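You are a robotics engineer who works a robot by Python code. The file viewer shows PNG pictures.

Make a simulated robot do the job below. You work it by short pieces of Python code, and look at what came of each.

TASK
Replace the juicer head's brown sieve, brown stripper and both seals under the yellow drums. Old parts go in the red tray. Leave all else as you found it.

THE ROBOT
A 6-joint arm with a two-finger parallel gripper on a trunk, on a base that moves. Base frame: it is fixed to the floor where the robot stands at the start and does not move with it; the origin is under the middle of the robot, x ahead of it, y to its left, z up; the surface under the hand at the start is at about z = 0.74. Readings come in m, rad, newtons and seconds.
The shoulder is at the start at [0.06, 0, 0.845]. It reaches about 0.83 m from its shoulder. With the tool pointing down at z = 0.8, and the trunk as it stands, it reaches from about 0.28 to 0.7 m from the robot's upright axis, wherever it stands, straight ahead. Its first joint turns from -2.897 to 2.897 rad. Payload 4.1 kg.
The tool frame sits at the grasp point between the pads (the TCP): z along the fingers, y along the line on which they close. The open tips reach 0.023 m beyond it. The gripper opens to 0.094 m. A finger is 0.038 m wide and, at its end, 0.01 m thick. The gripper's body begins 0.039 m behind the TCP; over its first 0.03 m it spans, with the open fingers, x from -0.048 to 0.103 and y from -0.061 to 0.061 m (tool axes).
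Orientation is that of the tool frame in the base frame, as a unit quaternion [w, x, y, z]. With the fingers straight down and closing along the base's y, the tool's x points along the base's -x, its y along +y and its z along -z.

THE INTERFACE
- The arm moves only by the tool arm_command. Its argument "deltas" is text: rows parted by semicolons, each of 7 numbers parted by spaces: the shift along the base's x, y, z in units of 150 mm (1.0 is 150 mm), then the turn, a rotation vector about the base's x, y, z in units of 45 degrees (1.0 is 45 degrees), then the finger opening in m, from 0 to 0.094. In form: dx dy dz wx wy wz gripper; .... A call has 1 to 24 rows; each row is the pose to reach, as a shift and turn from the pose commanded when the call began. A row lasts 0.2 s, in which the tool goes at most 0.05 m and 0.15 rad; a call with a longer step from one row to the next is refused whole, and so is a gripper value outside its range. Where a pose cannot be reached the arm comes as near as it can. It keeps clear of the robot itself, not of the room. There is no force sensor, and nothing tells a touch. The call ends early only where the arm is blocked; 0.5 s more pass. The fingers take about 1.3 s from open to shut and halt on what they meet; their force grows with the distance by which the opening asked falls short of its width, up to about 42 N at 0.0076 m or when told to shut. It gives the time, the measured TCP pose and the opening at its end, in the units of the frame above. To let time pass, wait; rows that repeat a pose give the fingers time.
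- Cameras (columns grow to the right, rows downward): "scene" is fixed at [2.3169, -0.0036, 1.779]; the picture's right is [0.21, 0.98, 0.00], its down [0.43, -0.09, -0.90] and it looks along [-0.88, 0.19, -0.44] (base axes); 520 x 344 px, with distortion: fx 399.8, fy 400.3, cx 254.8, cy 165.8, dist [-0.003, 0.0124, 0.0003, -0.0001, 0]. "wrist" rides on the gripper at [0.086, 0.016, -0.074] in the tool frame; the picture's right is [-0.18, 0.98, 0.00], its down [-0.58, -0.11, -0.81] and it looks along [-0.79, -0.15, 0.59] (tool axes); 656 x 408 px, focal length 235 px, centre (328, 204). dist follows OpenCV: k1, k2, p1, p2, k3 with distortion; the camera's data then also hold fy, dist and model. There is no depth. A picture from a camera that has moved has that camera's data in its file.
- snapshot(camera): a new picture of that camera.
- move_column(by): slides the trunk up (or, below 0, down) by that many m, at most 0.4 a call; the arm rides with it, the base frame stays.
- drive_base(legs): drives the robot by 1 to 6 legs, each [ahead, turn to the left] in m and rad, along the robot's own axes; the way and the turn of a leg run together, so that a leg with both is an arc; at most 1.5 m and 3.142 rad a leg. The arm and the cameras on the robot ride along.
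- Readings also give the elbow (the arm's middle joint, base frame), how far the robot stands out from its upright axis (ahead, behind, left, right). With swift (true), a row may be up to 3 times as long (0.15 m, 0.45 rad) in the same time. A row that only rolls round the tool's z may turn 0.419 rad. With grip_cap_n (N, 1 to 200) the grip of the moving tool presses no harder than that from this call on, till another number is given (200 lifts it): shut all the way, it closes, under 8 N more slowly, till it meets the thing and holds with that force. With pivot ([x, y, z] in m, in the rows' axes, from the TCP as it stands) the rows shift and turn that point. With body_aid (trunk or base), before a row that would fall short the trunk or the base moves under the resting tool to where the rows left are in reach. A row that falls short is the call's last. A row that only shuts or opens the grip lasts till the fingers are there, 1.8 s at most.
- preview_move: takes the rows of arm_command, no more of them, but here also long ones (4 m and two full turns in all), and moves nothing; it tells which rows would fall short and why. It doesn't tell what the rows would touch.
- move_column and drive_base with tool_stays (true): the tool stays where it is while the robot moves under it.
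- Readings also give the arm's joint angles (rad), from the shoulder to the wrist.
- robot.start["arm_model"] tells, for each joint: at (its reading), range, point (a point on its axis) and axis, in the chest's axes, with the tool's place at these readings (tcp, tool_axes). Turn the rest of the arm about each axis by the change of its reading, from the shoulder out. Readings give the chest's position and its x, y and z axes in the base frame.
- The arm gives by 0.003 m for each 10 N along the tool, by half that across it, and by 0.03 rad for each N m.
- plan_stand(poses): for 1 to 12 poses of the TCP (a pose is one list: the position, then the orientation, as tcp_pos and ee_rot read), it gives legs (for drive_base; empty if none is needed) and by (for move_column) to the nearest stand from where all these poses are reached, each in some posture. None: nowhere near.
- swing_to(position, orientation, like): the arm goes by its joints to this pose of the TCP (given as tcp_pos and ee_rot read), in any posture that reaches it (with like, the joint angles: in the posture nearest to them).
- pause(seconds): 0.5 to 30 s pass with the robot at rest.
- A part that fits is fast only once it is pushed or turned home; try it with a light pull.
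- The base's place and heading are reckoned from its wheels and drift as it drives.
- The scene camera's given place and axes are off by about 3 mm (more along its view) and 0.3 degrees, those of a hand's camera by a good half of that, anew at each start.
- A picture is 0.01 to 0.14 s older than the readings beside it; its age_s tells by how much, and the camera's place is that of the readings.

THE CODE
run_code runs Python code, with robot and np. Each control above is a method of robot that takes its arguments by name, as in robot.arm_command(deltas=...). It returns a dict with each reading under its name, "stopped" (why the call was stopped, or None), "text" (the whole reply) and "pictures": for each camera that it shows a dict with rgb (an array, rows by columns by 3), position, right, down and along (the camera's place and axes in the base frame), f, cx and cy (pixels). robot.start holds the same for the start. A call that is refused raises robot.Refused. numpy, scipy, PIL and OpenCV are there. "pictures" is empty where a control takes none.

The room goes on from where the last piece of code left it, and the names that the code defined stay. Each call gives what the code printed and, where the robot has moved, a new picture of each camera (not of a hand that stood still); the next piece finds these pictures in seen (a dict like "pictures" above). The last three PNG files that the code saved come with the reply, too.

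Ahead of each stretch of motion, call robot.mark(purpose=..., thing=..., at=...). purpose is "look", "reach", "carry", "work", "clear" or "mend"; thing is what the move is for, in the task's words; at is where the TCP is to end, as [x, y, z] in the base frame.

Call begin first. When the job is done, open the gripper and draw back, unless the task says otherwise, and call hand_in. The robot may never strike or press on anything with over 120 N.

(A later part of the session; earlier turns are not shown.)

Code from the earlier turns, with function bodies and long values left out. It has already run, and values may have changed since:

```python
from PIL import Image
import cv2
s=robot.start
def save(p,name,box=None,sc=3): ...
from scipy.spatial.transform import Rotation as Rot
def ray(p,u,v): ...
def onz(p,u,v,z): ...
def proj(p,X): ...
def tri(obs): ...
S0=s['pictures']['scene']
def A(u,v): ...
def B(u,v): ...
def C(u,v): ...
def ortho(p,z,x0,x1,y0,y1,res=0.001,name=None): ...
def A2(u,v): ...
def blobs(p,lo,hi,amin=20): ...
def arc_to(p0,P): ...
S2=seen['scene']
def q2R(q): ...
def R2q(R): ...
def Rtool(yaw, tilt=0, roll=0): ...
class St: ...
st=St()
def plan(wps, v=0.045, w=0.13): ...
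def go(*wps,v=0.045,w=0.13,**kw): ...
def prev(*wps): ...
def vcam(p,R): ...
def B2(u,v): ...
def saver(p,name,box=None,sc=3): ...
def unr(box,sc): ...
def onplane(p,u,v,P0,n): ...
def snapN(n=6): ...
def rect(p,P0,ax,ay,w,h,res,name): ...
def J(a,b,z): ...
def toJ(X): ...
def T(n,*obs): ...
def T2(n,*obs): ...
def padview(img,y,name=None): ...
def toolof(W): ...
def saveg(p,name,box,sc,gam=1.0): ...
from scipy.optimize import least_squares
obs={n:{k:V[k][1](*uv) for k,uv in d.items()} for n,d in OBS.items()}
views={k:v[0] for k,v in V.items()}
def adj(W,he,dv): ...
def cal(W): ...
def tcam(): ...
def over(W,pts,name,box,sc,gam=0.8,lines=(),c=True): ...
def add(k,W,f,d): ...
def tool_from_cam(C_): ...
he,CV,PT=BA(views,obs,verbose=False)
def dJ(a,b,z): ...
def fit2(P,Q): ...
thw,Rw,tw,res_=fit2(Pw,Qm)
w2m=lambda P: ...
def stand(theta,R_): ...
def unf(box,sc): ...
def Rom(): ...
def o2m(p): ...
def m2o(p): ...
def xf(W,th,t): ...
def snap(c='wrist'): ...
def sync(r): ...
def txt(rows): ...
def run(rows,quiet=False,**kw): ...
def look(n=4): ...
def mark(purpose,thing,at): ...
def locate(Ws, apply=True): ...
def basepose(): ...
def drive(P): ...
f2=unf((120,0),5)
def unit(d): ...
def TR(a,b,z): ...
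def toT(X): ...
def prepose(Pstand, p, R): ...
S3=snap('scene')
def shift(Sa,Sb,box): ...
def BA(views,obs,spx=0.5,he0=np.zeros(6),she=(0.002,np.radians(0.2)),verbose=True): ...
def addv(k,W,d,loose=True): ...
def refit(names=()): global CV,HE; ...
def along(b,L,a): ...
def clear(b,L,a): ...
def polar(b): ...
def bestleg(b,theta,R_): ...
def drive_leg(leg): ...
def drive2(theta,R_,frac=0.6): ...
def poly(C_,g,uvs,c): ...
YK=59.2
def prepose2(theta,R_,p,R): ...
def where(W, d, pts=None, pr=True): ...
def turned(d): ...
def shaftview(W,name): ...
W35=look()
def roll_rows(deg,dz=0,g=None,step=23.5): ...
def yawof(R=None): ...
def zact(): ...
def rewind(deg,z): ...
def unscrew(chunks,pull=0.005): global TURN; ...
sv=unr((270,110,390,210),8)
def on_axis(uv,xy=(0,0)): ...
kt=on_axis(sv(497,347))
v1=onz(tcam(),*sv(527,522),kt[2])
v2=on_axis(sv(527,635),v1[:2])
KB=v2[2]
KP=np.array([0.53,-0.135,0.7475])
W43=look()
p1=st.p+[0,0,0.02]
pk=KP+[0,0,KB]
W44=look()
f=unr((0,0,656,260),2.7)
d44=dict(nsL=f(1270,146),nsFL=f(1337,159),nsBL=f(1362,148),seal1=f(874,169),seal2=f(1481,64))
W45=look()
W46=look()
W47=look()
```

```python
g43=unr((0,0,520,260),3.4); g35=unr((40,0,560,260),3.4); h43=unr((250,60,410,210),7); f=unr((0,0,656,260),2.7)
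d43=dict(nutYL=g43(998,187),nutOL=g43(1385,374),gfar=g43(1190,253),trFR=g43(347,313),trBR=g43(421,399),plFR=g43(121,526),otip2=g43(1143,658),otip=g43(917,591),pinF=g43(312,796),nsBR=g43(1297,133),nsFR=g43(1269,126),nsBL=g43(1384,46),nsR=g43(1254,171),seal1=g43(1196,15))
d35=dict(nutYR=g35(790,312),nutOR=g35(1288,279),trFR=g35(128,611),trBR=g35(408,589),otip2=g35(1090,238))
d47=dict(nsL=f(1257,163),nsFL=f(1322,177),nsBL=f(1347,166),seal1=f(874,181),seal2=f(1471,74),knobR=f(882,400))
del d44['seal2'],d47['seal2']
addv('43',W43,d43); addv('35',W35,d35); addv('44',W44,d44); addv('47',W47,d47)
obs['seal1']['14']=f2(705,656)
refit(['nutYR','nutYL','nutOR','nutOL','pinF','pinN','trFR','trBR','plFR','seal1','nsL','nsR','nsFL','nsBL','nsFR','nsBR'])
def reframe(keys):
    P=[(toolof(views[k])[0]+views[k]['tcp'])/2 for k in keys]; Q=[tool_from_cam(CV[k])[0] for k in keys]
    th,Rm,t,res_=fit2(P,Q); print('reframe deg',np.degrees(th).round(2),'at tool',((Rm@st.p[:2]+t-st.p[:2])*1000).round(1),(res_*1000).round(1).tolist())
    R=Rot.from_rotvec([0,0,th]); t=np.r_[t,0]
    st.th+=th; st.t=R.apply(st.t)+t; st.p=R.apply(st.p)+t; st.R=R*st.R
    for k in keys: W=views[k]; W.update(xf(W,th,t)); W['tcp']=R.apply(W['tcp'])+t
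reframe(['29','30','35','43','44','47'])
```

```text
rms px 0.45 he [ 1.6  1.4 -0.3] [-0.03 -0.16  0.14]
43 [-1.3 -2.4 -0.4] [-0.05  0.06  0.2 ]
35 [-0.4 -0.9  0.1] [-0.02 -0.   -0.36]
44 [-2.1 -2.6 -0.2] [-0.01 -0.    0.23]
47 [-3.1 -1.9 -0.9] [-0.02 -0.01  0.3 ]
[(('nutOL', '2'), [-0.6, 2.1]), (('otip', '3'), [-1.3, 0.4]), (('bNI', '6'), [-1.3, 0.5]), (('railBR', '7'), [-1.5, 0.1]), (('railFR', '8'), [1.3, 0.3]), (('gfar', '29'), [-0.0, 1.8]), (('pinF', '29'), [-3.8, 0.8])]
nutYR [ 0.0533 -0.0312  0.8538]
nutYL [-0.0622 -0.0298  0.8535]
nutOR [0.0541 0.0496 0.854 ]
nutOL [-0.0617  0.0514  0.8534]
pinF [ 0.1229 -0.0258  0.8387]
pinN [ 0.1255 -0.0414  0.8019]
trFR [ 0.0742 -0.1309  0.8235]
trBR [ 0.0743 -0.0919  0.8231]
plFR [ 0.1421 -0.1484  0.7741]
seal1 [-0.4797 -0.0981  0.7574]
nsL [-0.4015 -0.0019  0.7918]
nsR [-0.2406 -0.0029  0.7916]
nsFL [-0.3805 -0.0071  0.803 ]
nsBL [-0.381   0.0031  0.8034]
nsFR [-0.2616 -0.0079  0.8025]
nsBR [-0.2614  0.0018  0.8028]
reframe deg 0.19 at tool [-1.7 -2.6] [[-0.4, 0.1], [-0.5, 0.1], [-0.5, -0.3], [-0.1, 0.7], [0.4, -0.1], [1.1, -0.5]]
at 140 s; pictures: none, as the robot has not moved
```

```python
obs['pinN']['43']=obs['pinF'].pop('43')
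refit(['nutYR','nutYL','pinN'])
g30=unr((160,0,520,240),5)
def sphere(sil,c0):
    rays=[ray(CV[k],*g_(*uv)) for k,g_,uvs in sil for uv in uvs]
    def res(x): return [np.linalg.norm(np.cross(x[:3]-o,d))-x[3] for o,d in rays]
    so=least_squares(res,np.r_[c0,0.017]); print('ball',toJ(so.x[:3]),'r',so.x[3].round(4),'rms',(so.fun.std()*1000).round(2)); return so.x
bO=sphere([('43',g43,[(384,620),(475,727),(500,501),(410,545),(410,700)]),('30',g30,[(1367,810),(1225,966),(1200,615),(1310,668),(1100,905)]),('35',g35,[(561,690),(690,856),(828,690),(690,543)])],J(0.085,-0.05,0.81))
bF=sphere([('43',g43,[(670,730),(790,861),(893,740),(780,598)]),('35',g35,[(1088,490),(985,605),(1000,377),(920,575)])],J(0.054,0.005,0.81))
cY=PT['nutYR']
hexv=[h43(*uv) for uv in [(487,672),(550,743),(650,731),(678,651)]]
def res(x):
    P=[[cY[0]+x[1]*np.cos(x[2]+k*np.pi/3),cY[1]+x[1]*np.sin(x[2]+k*np.pi/3),x[0]] for k in range(4)]
    return (proj(CV['43'],P)-hexv).ravel()
so=least_squares(res,[0.835,0.009,np.radians(-60)],x_scale=0.01); print('hex z,r,ang',so.x[:2],np.degrees(so.x[2]),so.fun.round(1))
def circ(c,r_,z,n=48): t=np.linspace(0,2*np.pi,n); return np.c_[c[0]+r_*np.cos(t),c[1]+r_*np.sin(t),np.full(n,z)]
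zc=so.x[0]
W=dict(CV['43']); over(W,[np.r_[cY[:2],0.85]],'a.png',(250,20,410,170),7,gam=0.7,lines=[circ(cY,0.02,zc),circ(cY,0.02,zc-0.014),circ(cY,0.018,0.781)],c=False)
W=dict(CV['30']); over(W,[],'b.png',(240,20,420,190),6,gam=0.7,lines=[circ(cY,0.02,zc),circ(cY,0.02,zc-0.014),circ(cY,0.018,0.781)],c=False)
```

```text
rms px 0.41 he [ 1.8  1.2 -0.4] [-0.03 -0.14  0.13]
43 [-0.  -1.7 -0.5] [-0.06  0.06  0.05]
35 [ 0.6 -0.1  0. ] [-0.02  0.   -0.52]
44 [-0.8 -1.3 -0.1] [-0.01 -0.    0.15]
47 [-1.8 -0.5 -0.8] [-0.02 -0.01  0.22]
[(('nutOL', '2'), [-0.6, 2.2]), (('otip', '3'), [-1.3, 0.4]), (('bNI', '6'), [-1.3, 0.5]), (('railBR', '7'), [-1.5, 0.1]), (('railFR', '8'), [1.3, 0.3]), (('gfar', '29'), [-0.1, 1.9]), (('trBR', '35'), [1.2, 0.5])]
nutYR [ 0.0534 -0.0314  0.8537]
nutYL [-0.0622 -0.03    0.8535]
pinN [ 0.1254 -0.0422  0.8028]
ball [ 0.0845 -0.0496  0.8042] r 0.0208 rms 0.15
ball [0.0547 0.0046 0.8056] r 0.0203 rms 0.31
hex z,r,ang [0.8357 0.009 ] -62.72745191749067 [-0.1 -0.2  0.4 -0.2  0.5  0.1 -0.   0.5]
at 140 s; pictures: a.png, b.png
```

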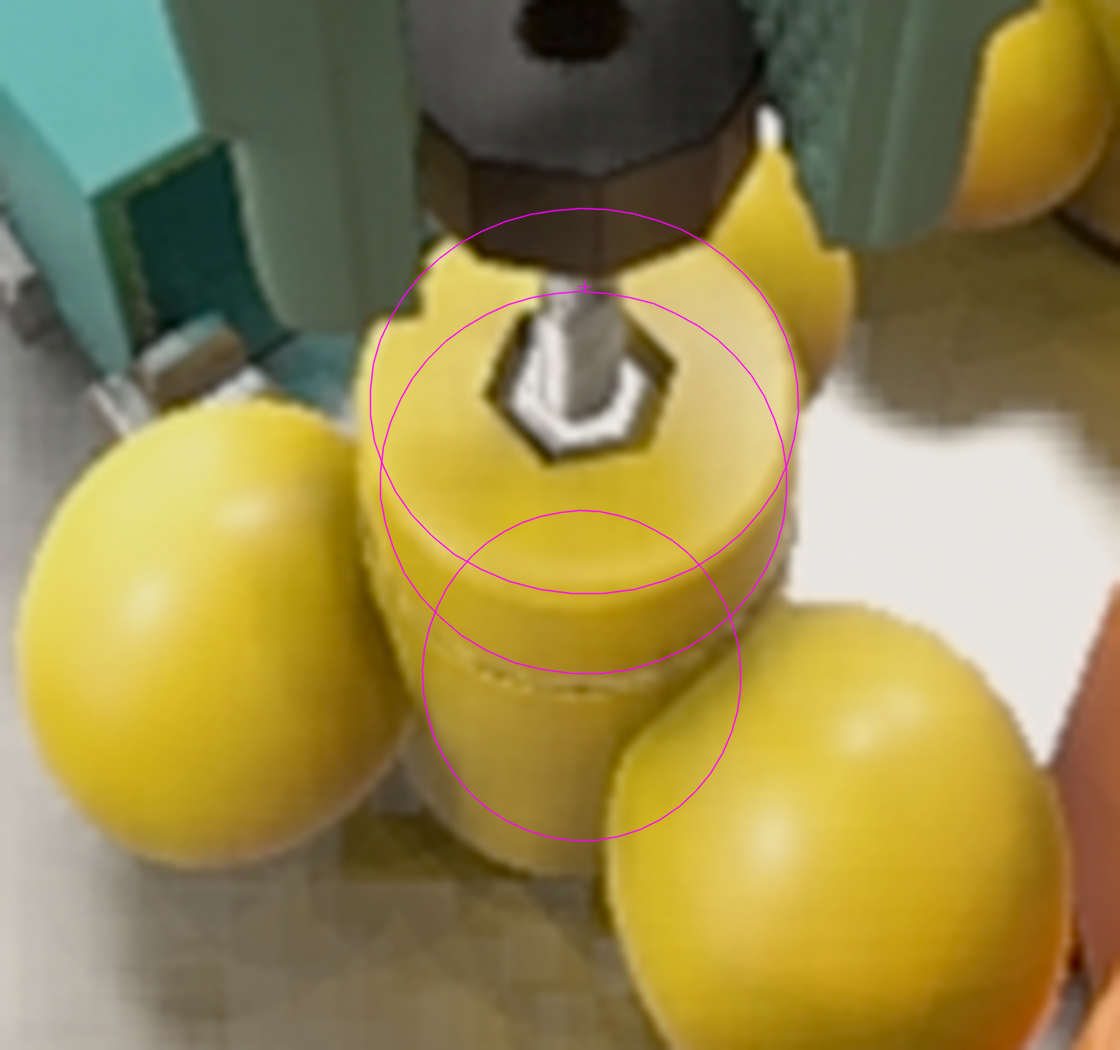

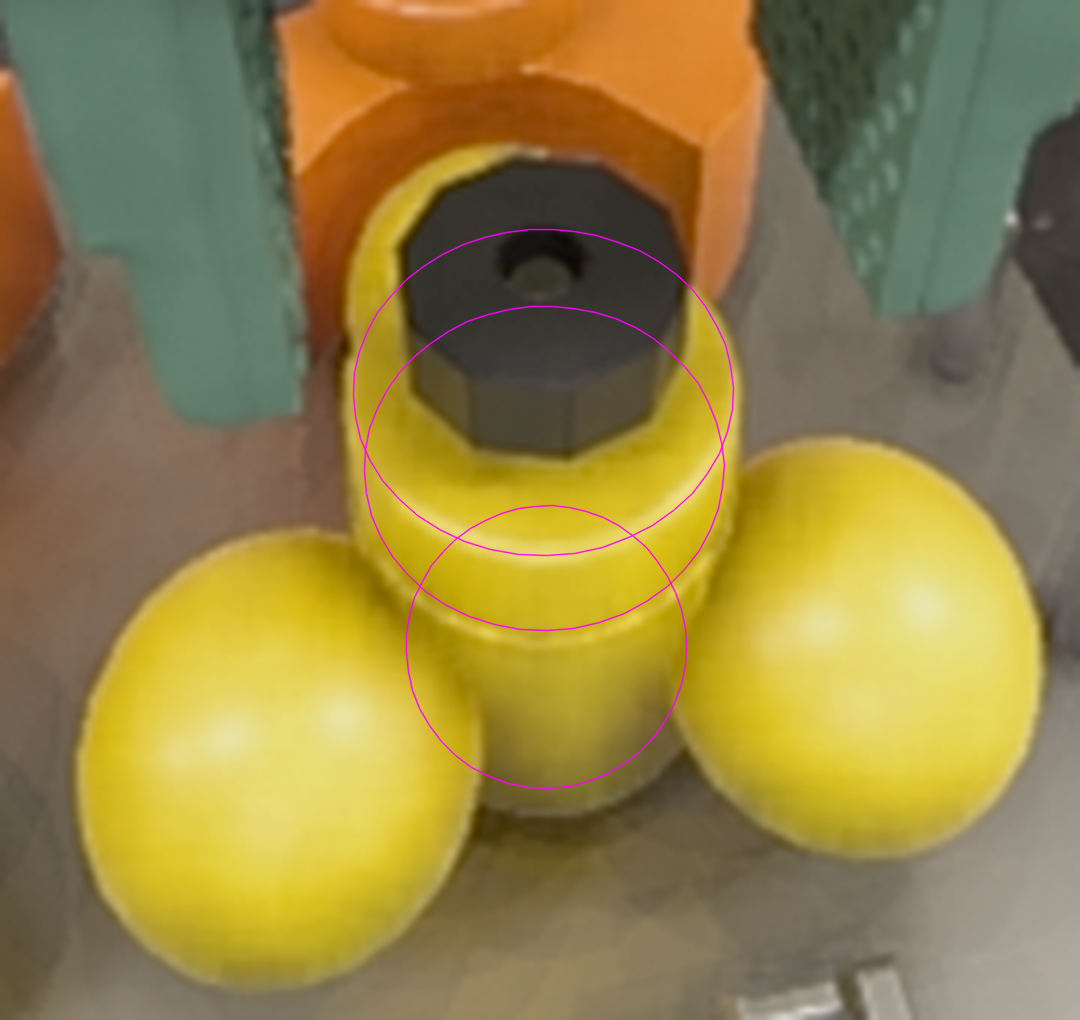

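```python
PT['knobR']=onz(CV['47'],*d47['knobR'],0.7675)
cYR=PT['nutYR']*[1,1,0]; cYL=PT['nutYL']*[1,1,0]
mark('reach','right yellow drum',cYR+[0,0,0.849])
r=go((J(-0.25,-0.09,0.905),Rtool(112),0.058),(cYR+[0,0,0.905],Rtool(YK),None),(cYR+[0,0,0.872],None,None,0.02),v=0.048,w=0.145)
W48=look()
over(W48,list(PT.values())+[cYR+[0,0,0.8357],cYR+[0,0,0.85]],'a.png',(160,0,640,240),3.7)
```

```text
t 142.8 J [ 0.0551 -0.0316  0.8735] errJ mm [ 1.7 -0.2  1.5] deg [ 0.01 -0.26  0.19] grip 0.0576 stop None {}
cam-tool J [ 0.0554 -0.0308  0.8738] read J [ 0.0551 -0.0316  0.8735] cmd J [ 0.0534 -0.0314  0.872 ] rot err [ 0.01 -0.13  0.24]
at 143 s; pictures: scene, wrist, a.png
```

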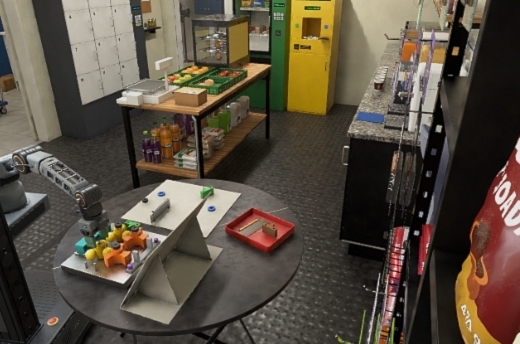

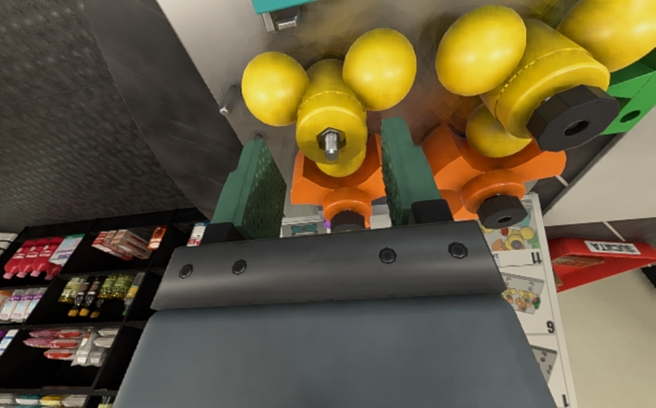

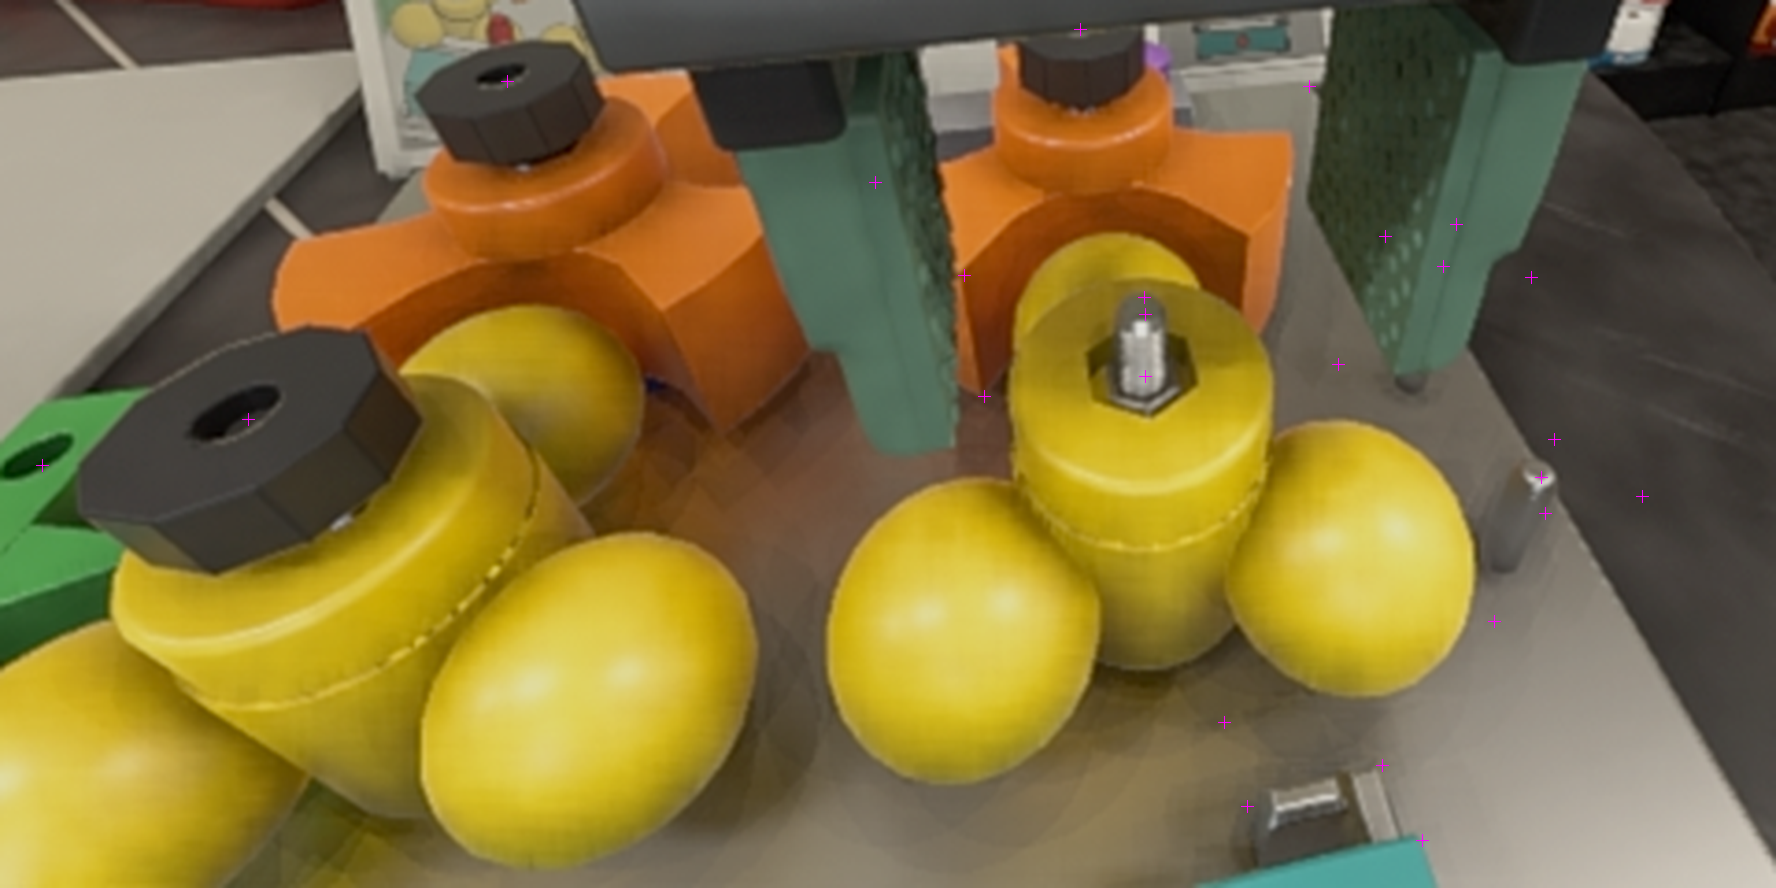

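```python
g=unr((160,0,640,240),3.7)
PT['stubR']=cYR+[0,0,0.8505]
d48=dict(nutYL=g(235,414),nutOL=g(500,75),gfar=g(38,456),trBR=g(1417,835),pinN=g(1537,470),stubR=g(1141,310))
p,R,c48=where(W48,d48)
off=p-st.p
r=go((cYR+[0,0,0.848]-off*[1,1,0],None,None,0.012),(None,None,0.0))
W49=look()
mark('work','right yellow drum',dJ(0,0,0.09))
r=go((dJ(0,0,0.022),None,None,0.007))
W50=look()
over(W49,[],'a.png',(200,0,460,220),4);over(W50,[],'b.png',(200,0,460,220),4)
```

```text
true tool J [ 0.0561 -0.031   0.8728] true-cmd mm [2.7 0.4 0.8] rot [-0.07 -0.07  0.29] px [-0.9  0.4 -0.5 -0.   0.8 -1.1  0.4 -0.1 -0.4 -0.8  0.5  1. ]
t 145.0 J [ 0.0535 -0.0322  0.8486] errJ mm [ 2.7 -0.4  0.6] deg [-0.1  -0.31  0.19] grip 0.0411 stop None {}
cam-tool J [ 0.0523 -0.0323  0.8492] read J [ 0.0535 -0.0322  0.8486] cmd J [ 0.0508 -0.0317  0.848 ] rot err [-0.08 -0.12  0.19]
t 146.3 J [ 0.0523 -0.0341  0.871 ] errJ mm [ 1.5 -2.3  1. ] deg [ 0.01 -0.26  0.35] grip 0.0411 stop None {}
cam-tool J [ 0.0525 -0.0334  0.872 ] read J [ 0.0523 -0.0341  0.871 ] cmd J [ 0.0508 -0.0317  0.87  ] rot err [ 0.07 -0.25  0.13]
at 146 s; pictures: scene, wrist, a.png, b.png
```

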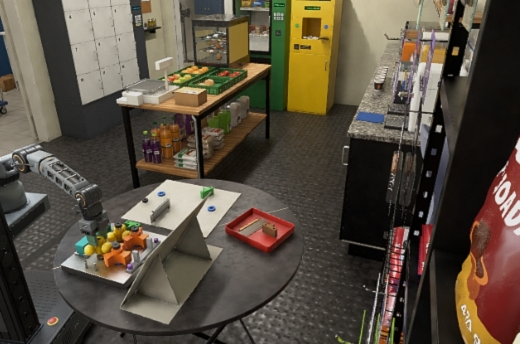

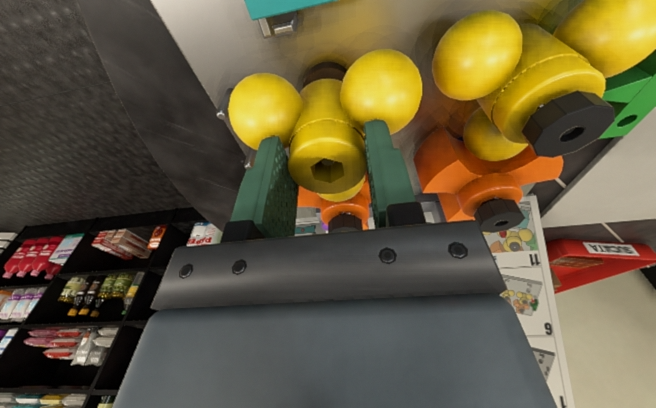

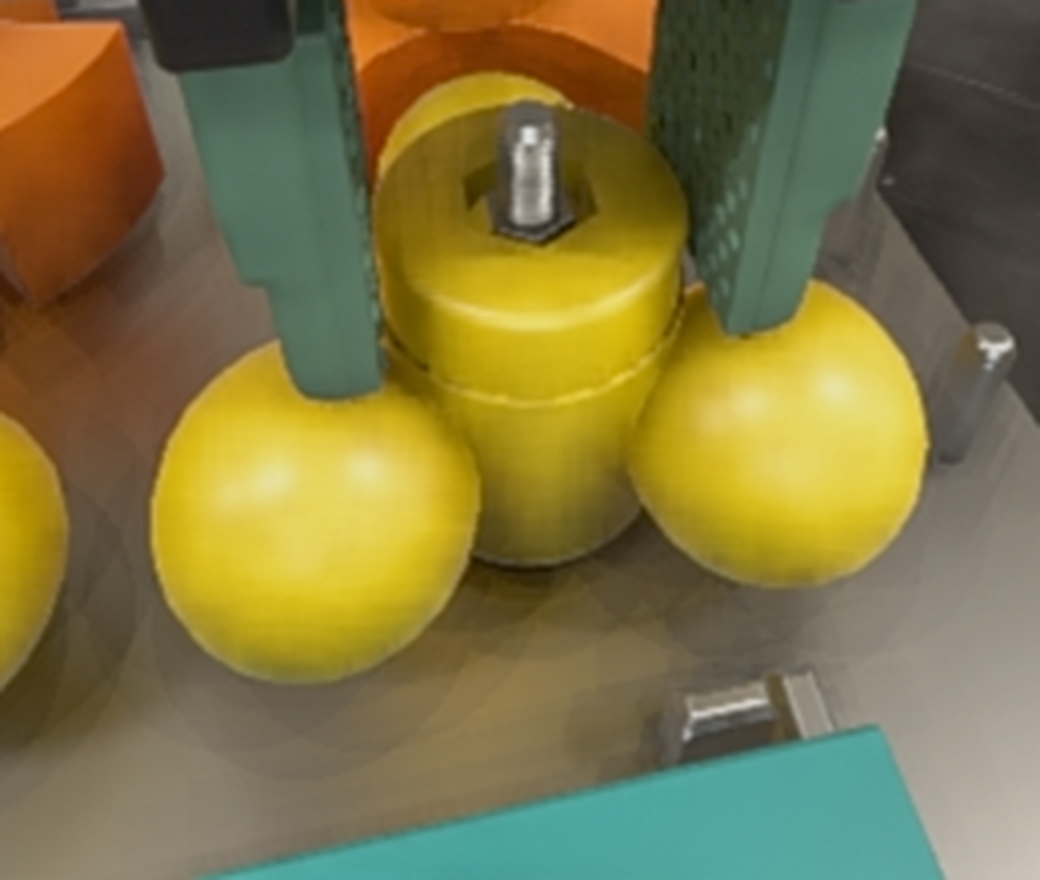

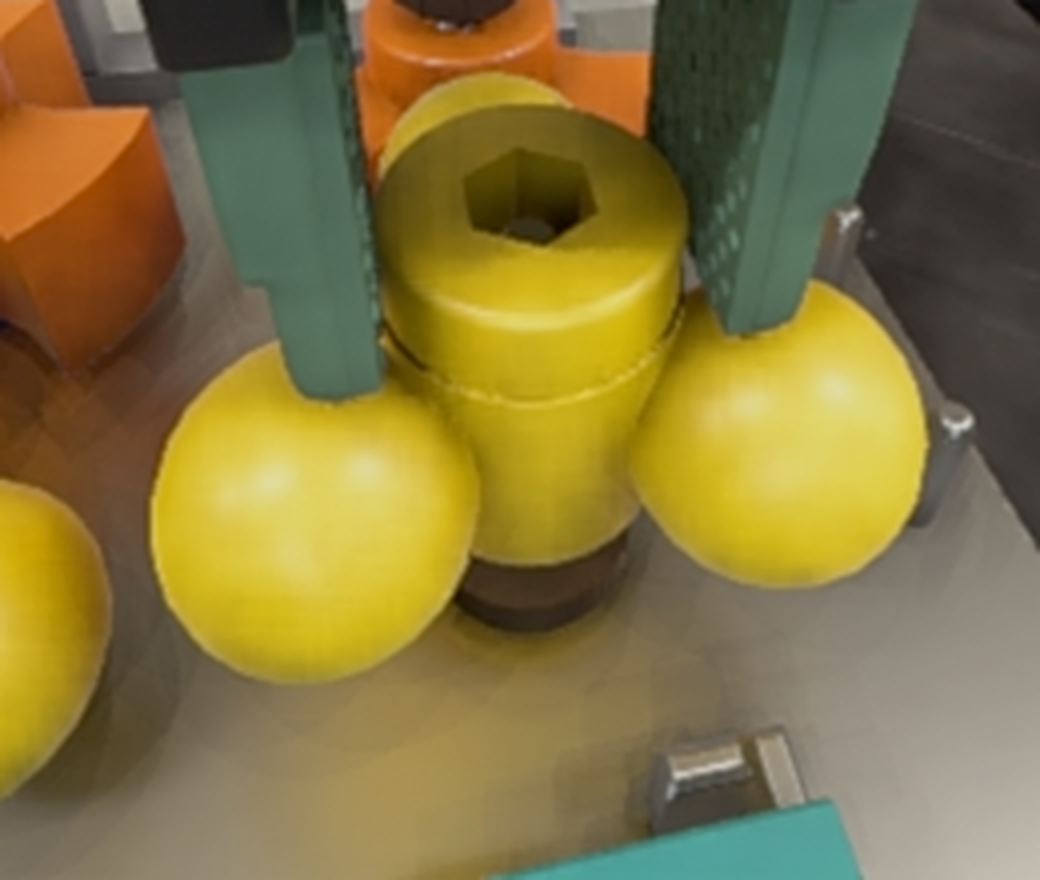

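```python
DP=np.array([0.618,-0.157,0.7475]); DB=0.068
r=go((dJ(0.0005,0.001,0.052),None,None,0.014))
W51=look()
mark('carry','right yellow drum',DP+[0,0,DB])
r=go((dJ(0,0,0.022),None,None,0.022),(J(-0.06,-0.06,0.95),None,None,0.04))
W52=look()
r=go((DP+[0.035,-0.005,0.195],None,None),(DP+[0,0,DB+0.08],None,None),(DP+[0,0,DB+0.014],None,None,0.03),(DP+[0,0,DB-0.001],None,None,0.006))
W53=look()
over(W51,[],'a.png',(200,0,460,220),4);over(W52,list(PT.values()),'b.png',(60,0,560,240),3.5);over(W53,[],'c.png',(60,0,600,240),3)
```

```text
t 147.5 J [ 0.0524 -0.0314  0.9225] errJ mm [ 1.1 -0.6  0.5] deg [-0.15 -0.21  0.19] grip 0.0411 stop None {}
cam-tool J [ 0.0521 -0.033   0.9229] read J [ 0.0524 -0.0314  0.9225] cmd J [ 0.0513 -0.0307  0.922 ] rot err [-0.08 -0.2   0.17]
t 148.7 J [-0.0583 -0.059   0.9524] errJ mm [1.7 1.  2.4] deg [-0.25 -0.26  0.19] grip 0.0411 stop None {}
cam-tool J [-0.0601 -0.0597  0.9519] read J [-0.0583 -0.059   0.9524] cmd J [-0.06 -0.06  0.95] rot err [-0.18 -0.24  0.27]
t 151.5 J [-0.3005 -0.1044  0.8144] errJ mm [-0.4 -0.5 -0.1] deg [-0.15 -0.21  0.1 ] grip 0.0411 stop None {}
cam-tool J [-0.2997 -0.1048  0.8148] read J [-0.3005 -0.1044  0.8144] cmd J [-0.3001 -0.1039  0.8145] rot err [-0.05 -0.16  0.03]
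at 152 s; pictures: scene, wrist, a.png, b.png, c.png
```

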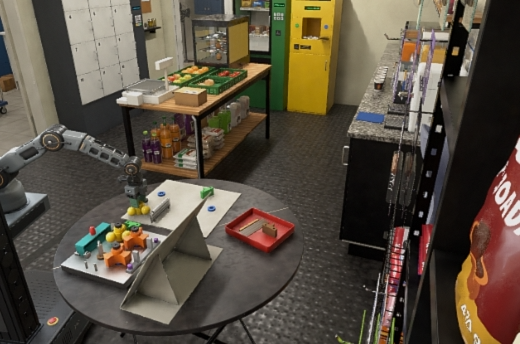

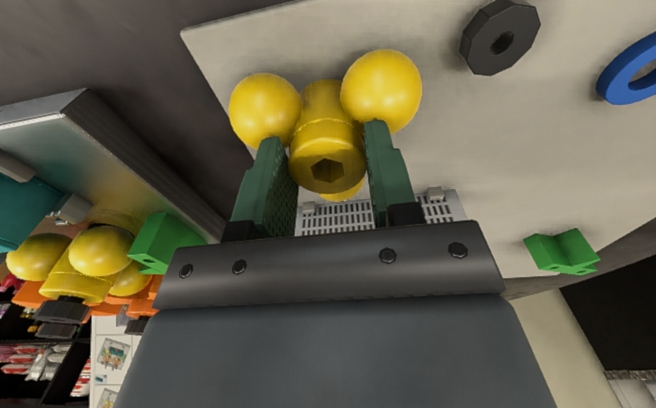

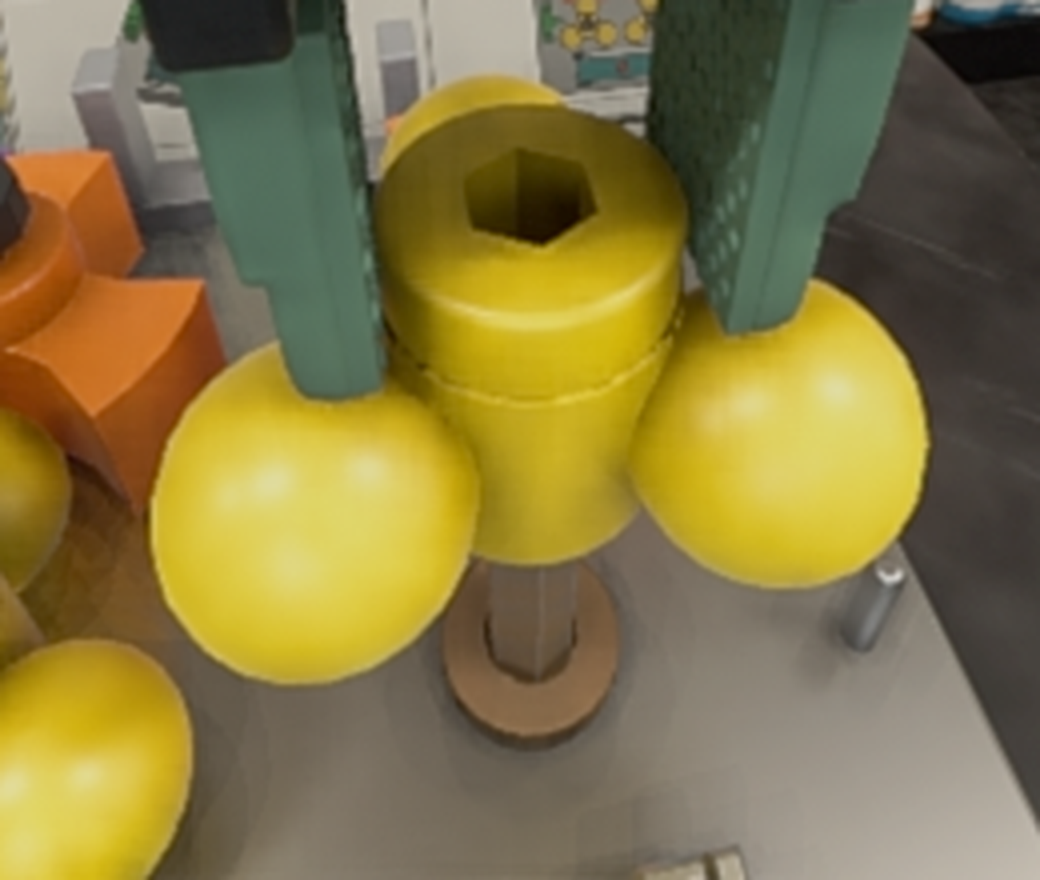

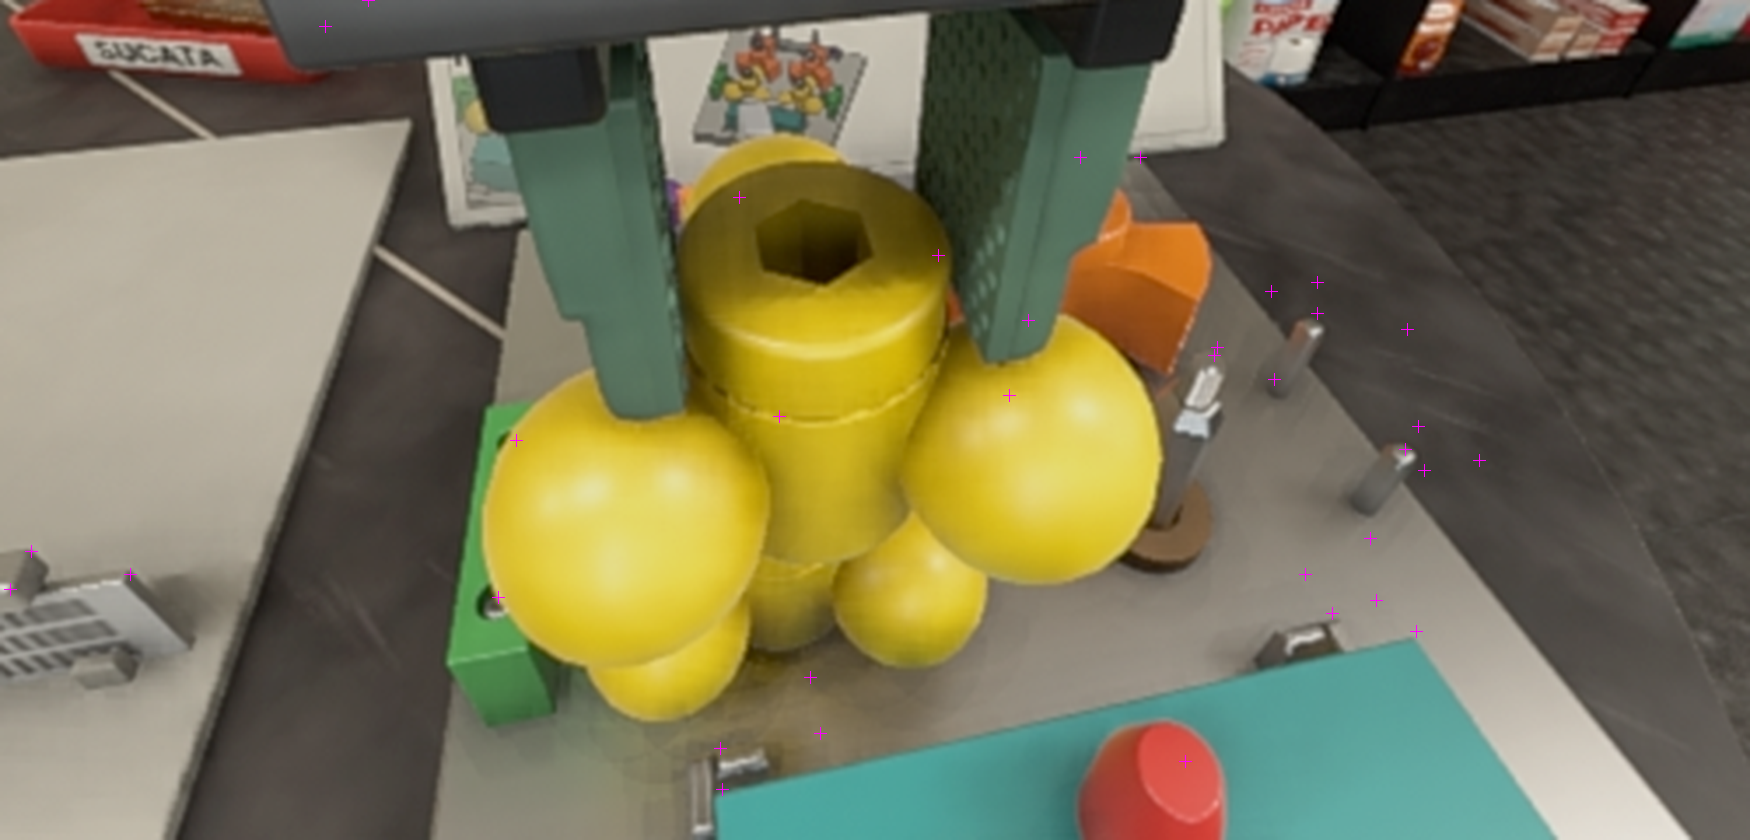

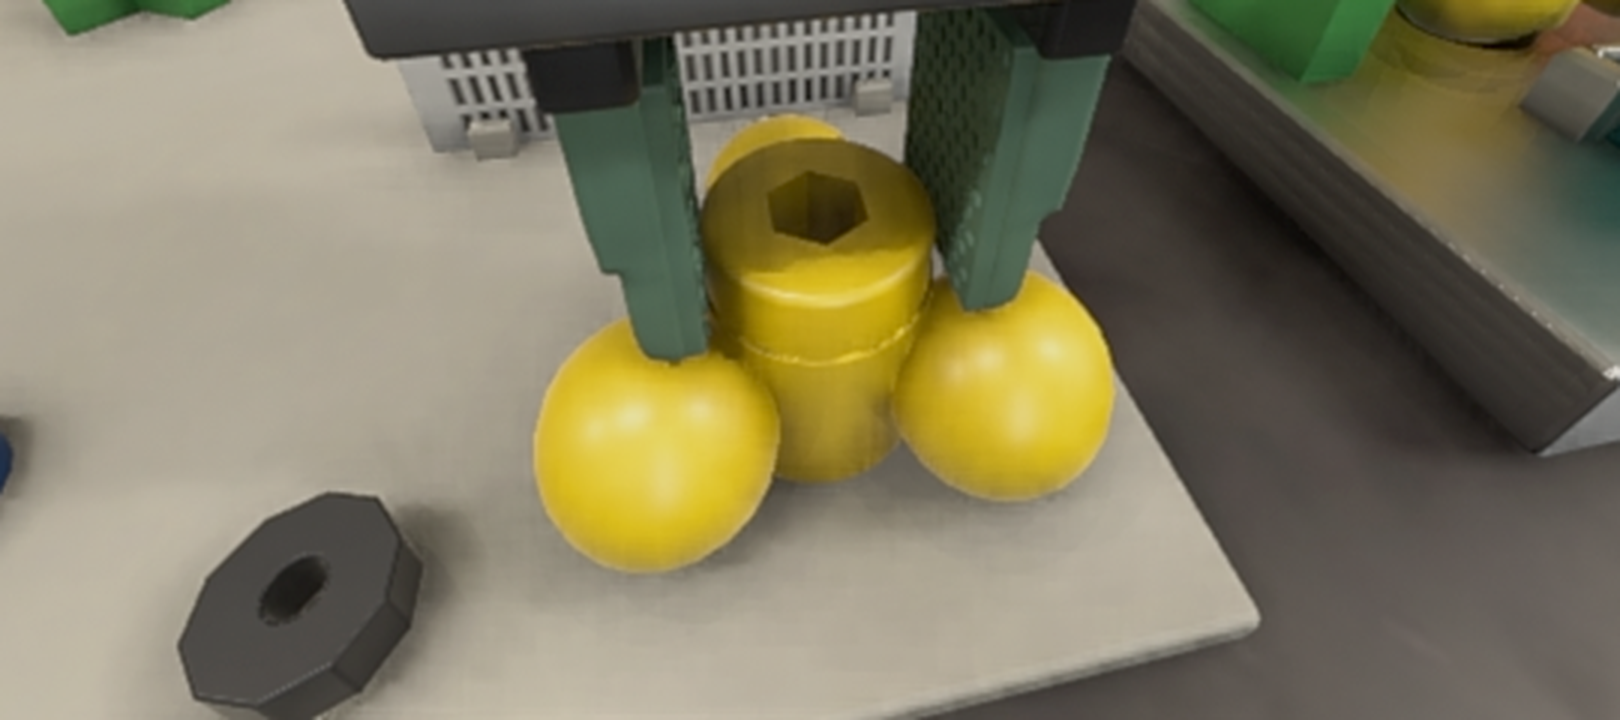

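```python
r=go((dJ(0,0,-0.002),None,None))
mark('clear','right yellow drum',st.p+[0,0,0.06])
r=go((None,None,0.056))
W54=look()
r=go((dJ(0,0,0.075),None,None,0.03))
W55=look()
for uv in [(175,248),(470,222),(328,234),(152,308),(505,293)]:
    print(uv,[onz(tcam(),*uv,z) for z in (-0.039,)] if uv[1]<260 else on_axis(uv,(0.025,-0.05 if uv[0]<300 else 0.05)))
def sceneN(n=12):
    L=[snap('scene') for _ in range(n)]; p=dict(L[0]); p['rgb']=np.mean([l['rgb'].astype(float) for l in L],0).round().astype(np.uint8); return p
S4=sceneN()
def m2w(P): P=np.atleast_2d(P); return np.c_[(P[:,:2]-tw)@Rw,P[:,2]]
def gview(S,p,R,name,world=False):
    T_=lambda X:(p+R.apply(X)) if world else m2w(p+R.apply(X))
    c=proj(S,T_([[0,0,-0.06]]))[0].round().astype(int); box=(c[0]-25,c[1]-30,c[0]+25,c[1]+30); sc=16
    im=np.array(Image.fromarray((255*(S['rgb']/255.)**0.7).astype(np.uint8)).crop(box).resize((50*sc,60*sc),Image.LANCZOS))
    for L,col in [([[-.048,-.061,-.039],[-.048,.061,-.039],[.025,.061,-.039],[.025,-.061,-.039],[-.048,-.061,-.039]],(255,0,255)),([[-.0187,-.03,.0225],[-.0187,.03,.0225],[.0187,.03,.0225],[.0187,-.03,.0225],[-.0187,-.03,.0225]],(0,255,255)),([[-.048,0,-.039],[-.048,0,-.069],[-.048,0,-.1]],(255,255,0))]:
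        U=((proj(S,T_(L))-box[:2]+0.5)*sc).astype(int)
        for i in range(len(U)-1): cv2.line(im,tuple(U[i]),tuple(U[i+1]),col,1)
    return im
Image.fromarray(np.hstack([gview(S4,st.p,st.R,''),gview(S0,np.array(s['tcp_pos']),q2R(s['ee_rot']),'',True)])).save('a.png')
Image.fromarray(np.hstack([gview(S3,*tool_from_cam(CV['18']),''),gview(S2,*tool_from_cam(CV['2']),'')])).save('b.png')
over(W55,list(PT.values()),'c.png',(60,0,600,240),3)
```

```text
t 151.9 J [-0.3007 -0.1043  0.8144] errJ mm [-0.5 -0.5  1.9] deg [-0.15 -0.21  0.1 ] grip 0.0411 stop None {}
t 152.7 J [-0.299  -0.1039  0.8141] errJ mm [ 1.2 -0.1  1.6] deg [-0.1  -0.05  0.1 ] grip 0.0564 stop None {}
cam-tool J [-0.2995 -0.1047  0.8146] read J [-0.299  -0.1039  0.8141] cmd J [-0.3001 -0.1039  0.8125] rot err [-0.1   0.01  0.15]
t 153.9 J [-0.2975 -0.1067  0.8871] errJ mm [ 2.7 -2.8 -0.4] deg [ 0.01 -0.26 -0.06] grip 0.0564 stop None {}
cam-tool J [-0.2979 -0.1075  0.8888] read J [-0.2975 -0.1067  0.8871] cmd J [-0.3001 -0.1039  0.8875] rot err [-0.06 -0.12  0.01]
(175, 248) [array([ 0.0248, -0.0483, -0.039 ])]
(470, 222) [array([ 0.0239,  0.0464, -0.039 ])]
(328, 234) [array([ 0.0246,  0.0052, -0.039 ])]
(152, 308) [ 0.0237 -0.0487 -0.058 ]
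(505, 293) [ 0.0239  0.0476 -0.0587]
at 154 s; pictures: scene, wrist, a.png, b.png, c.png
```

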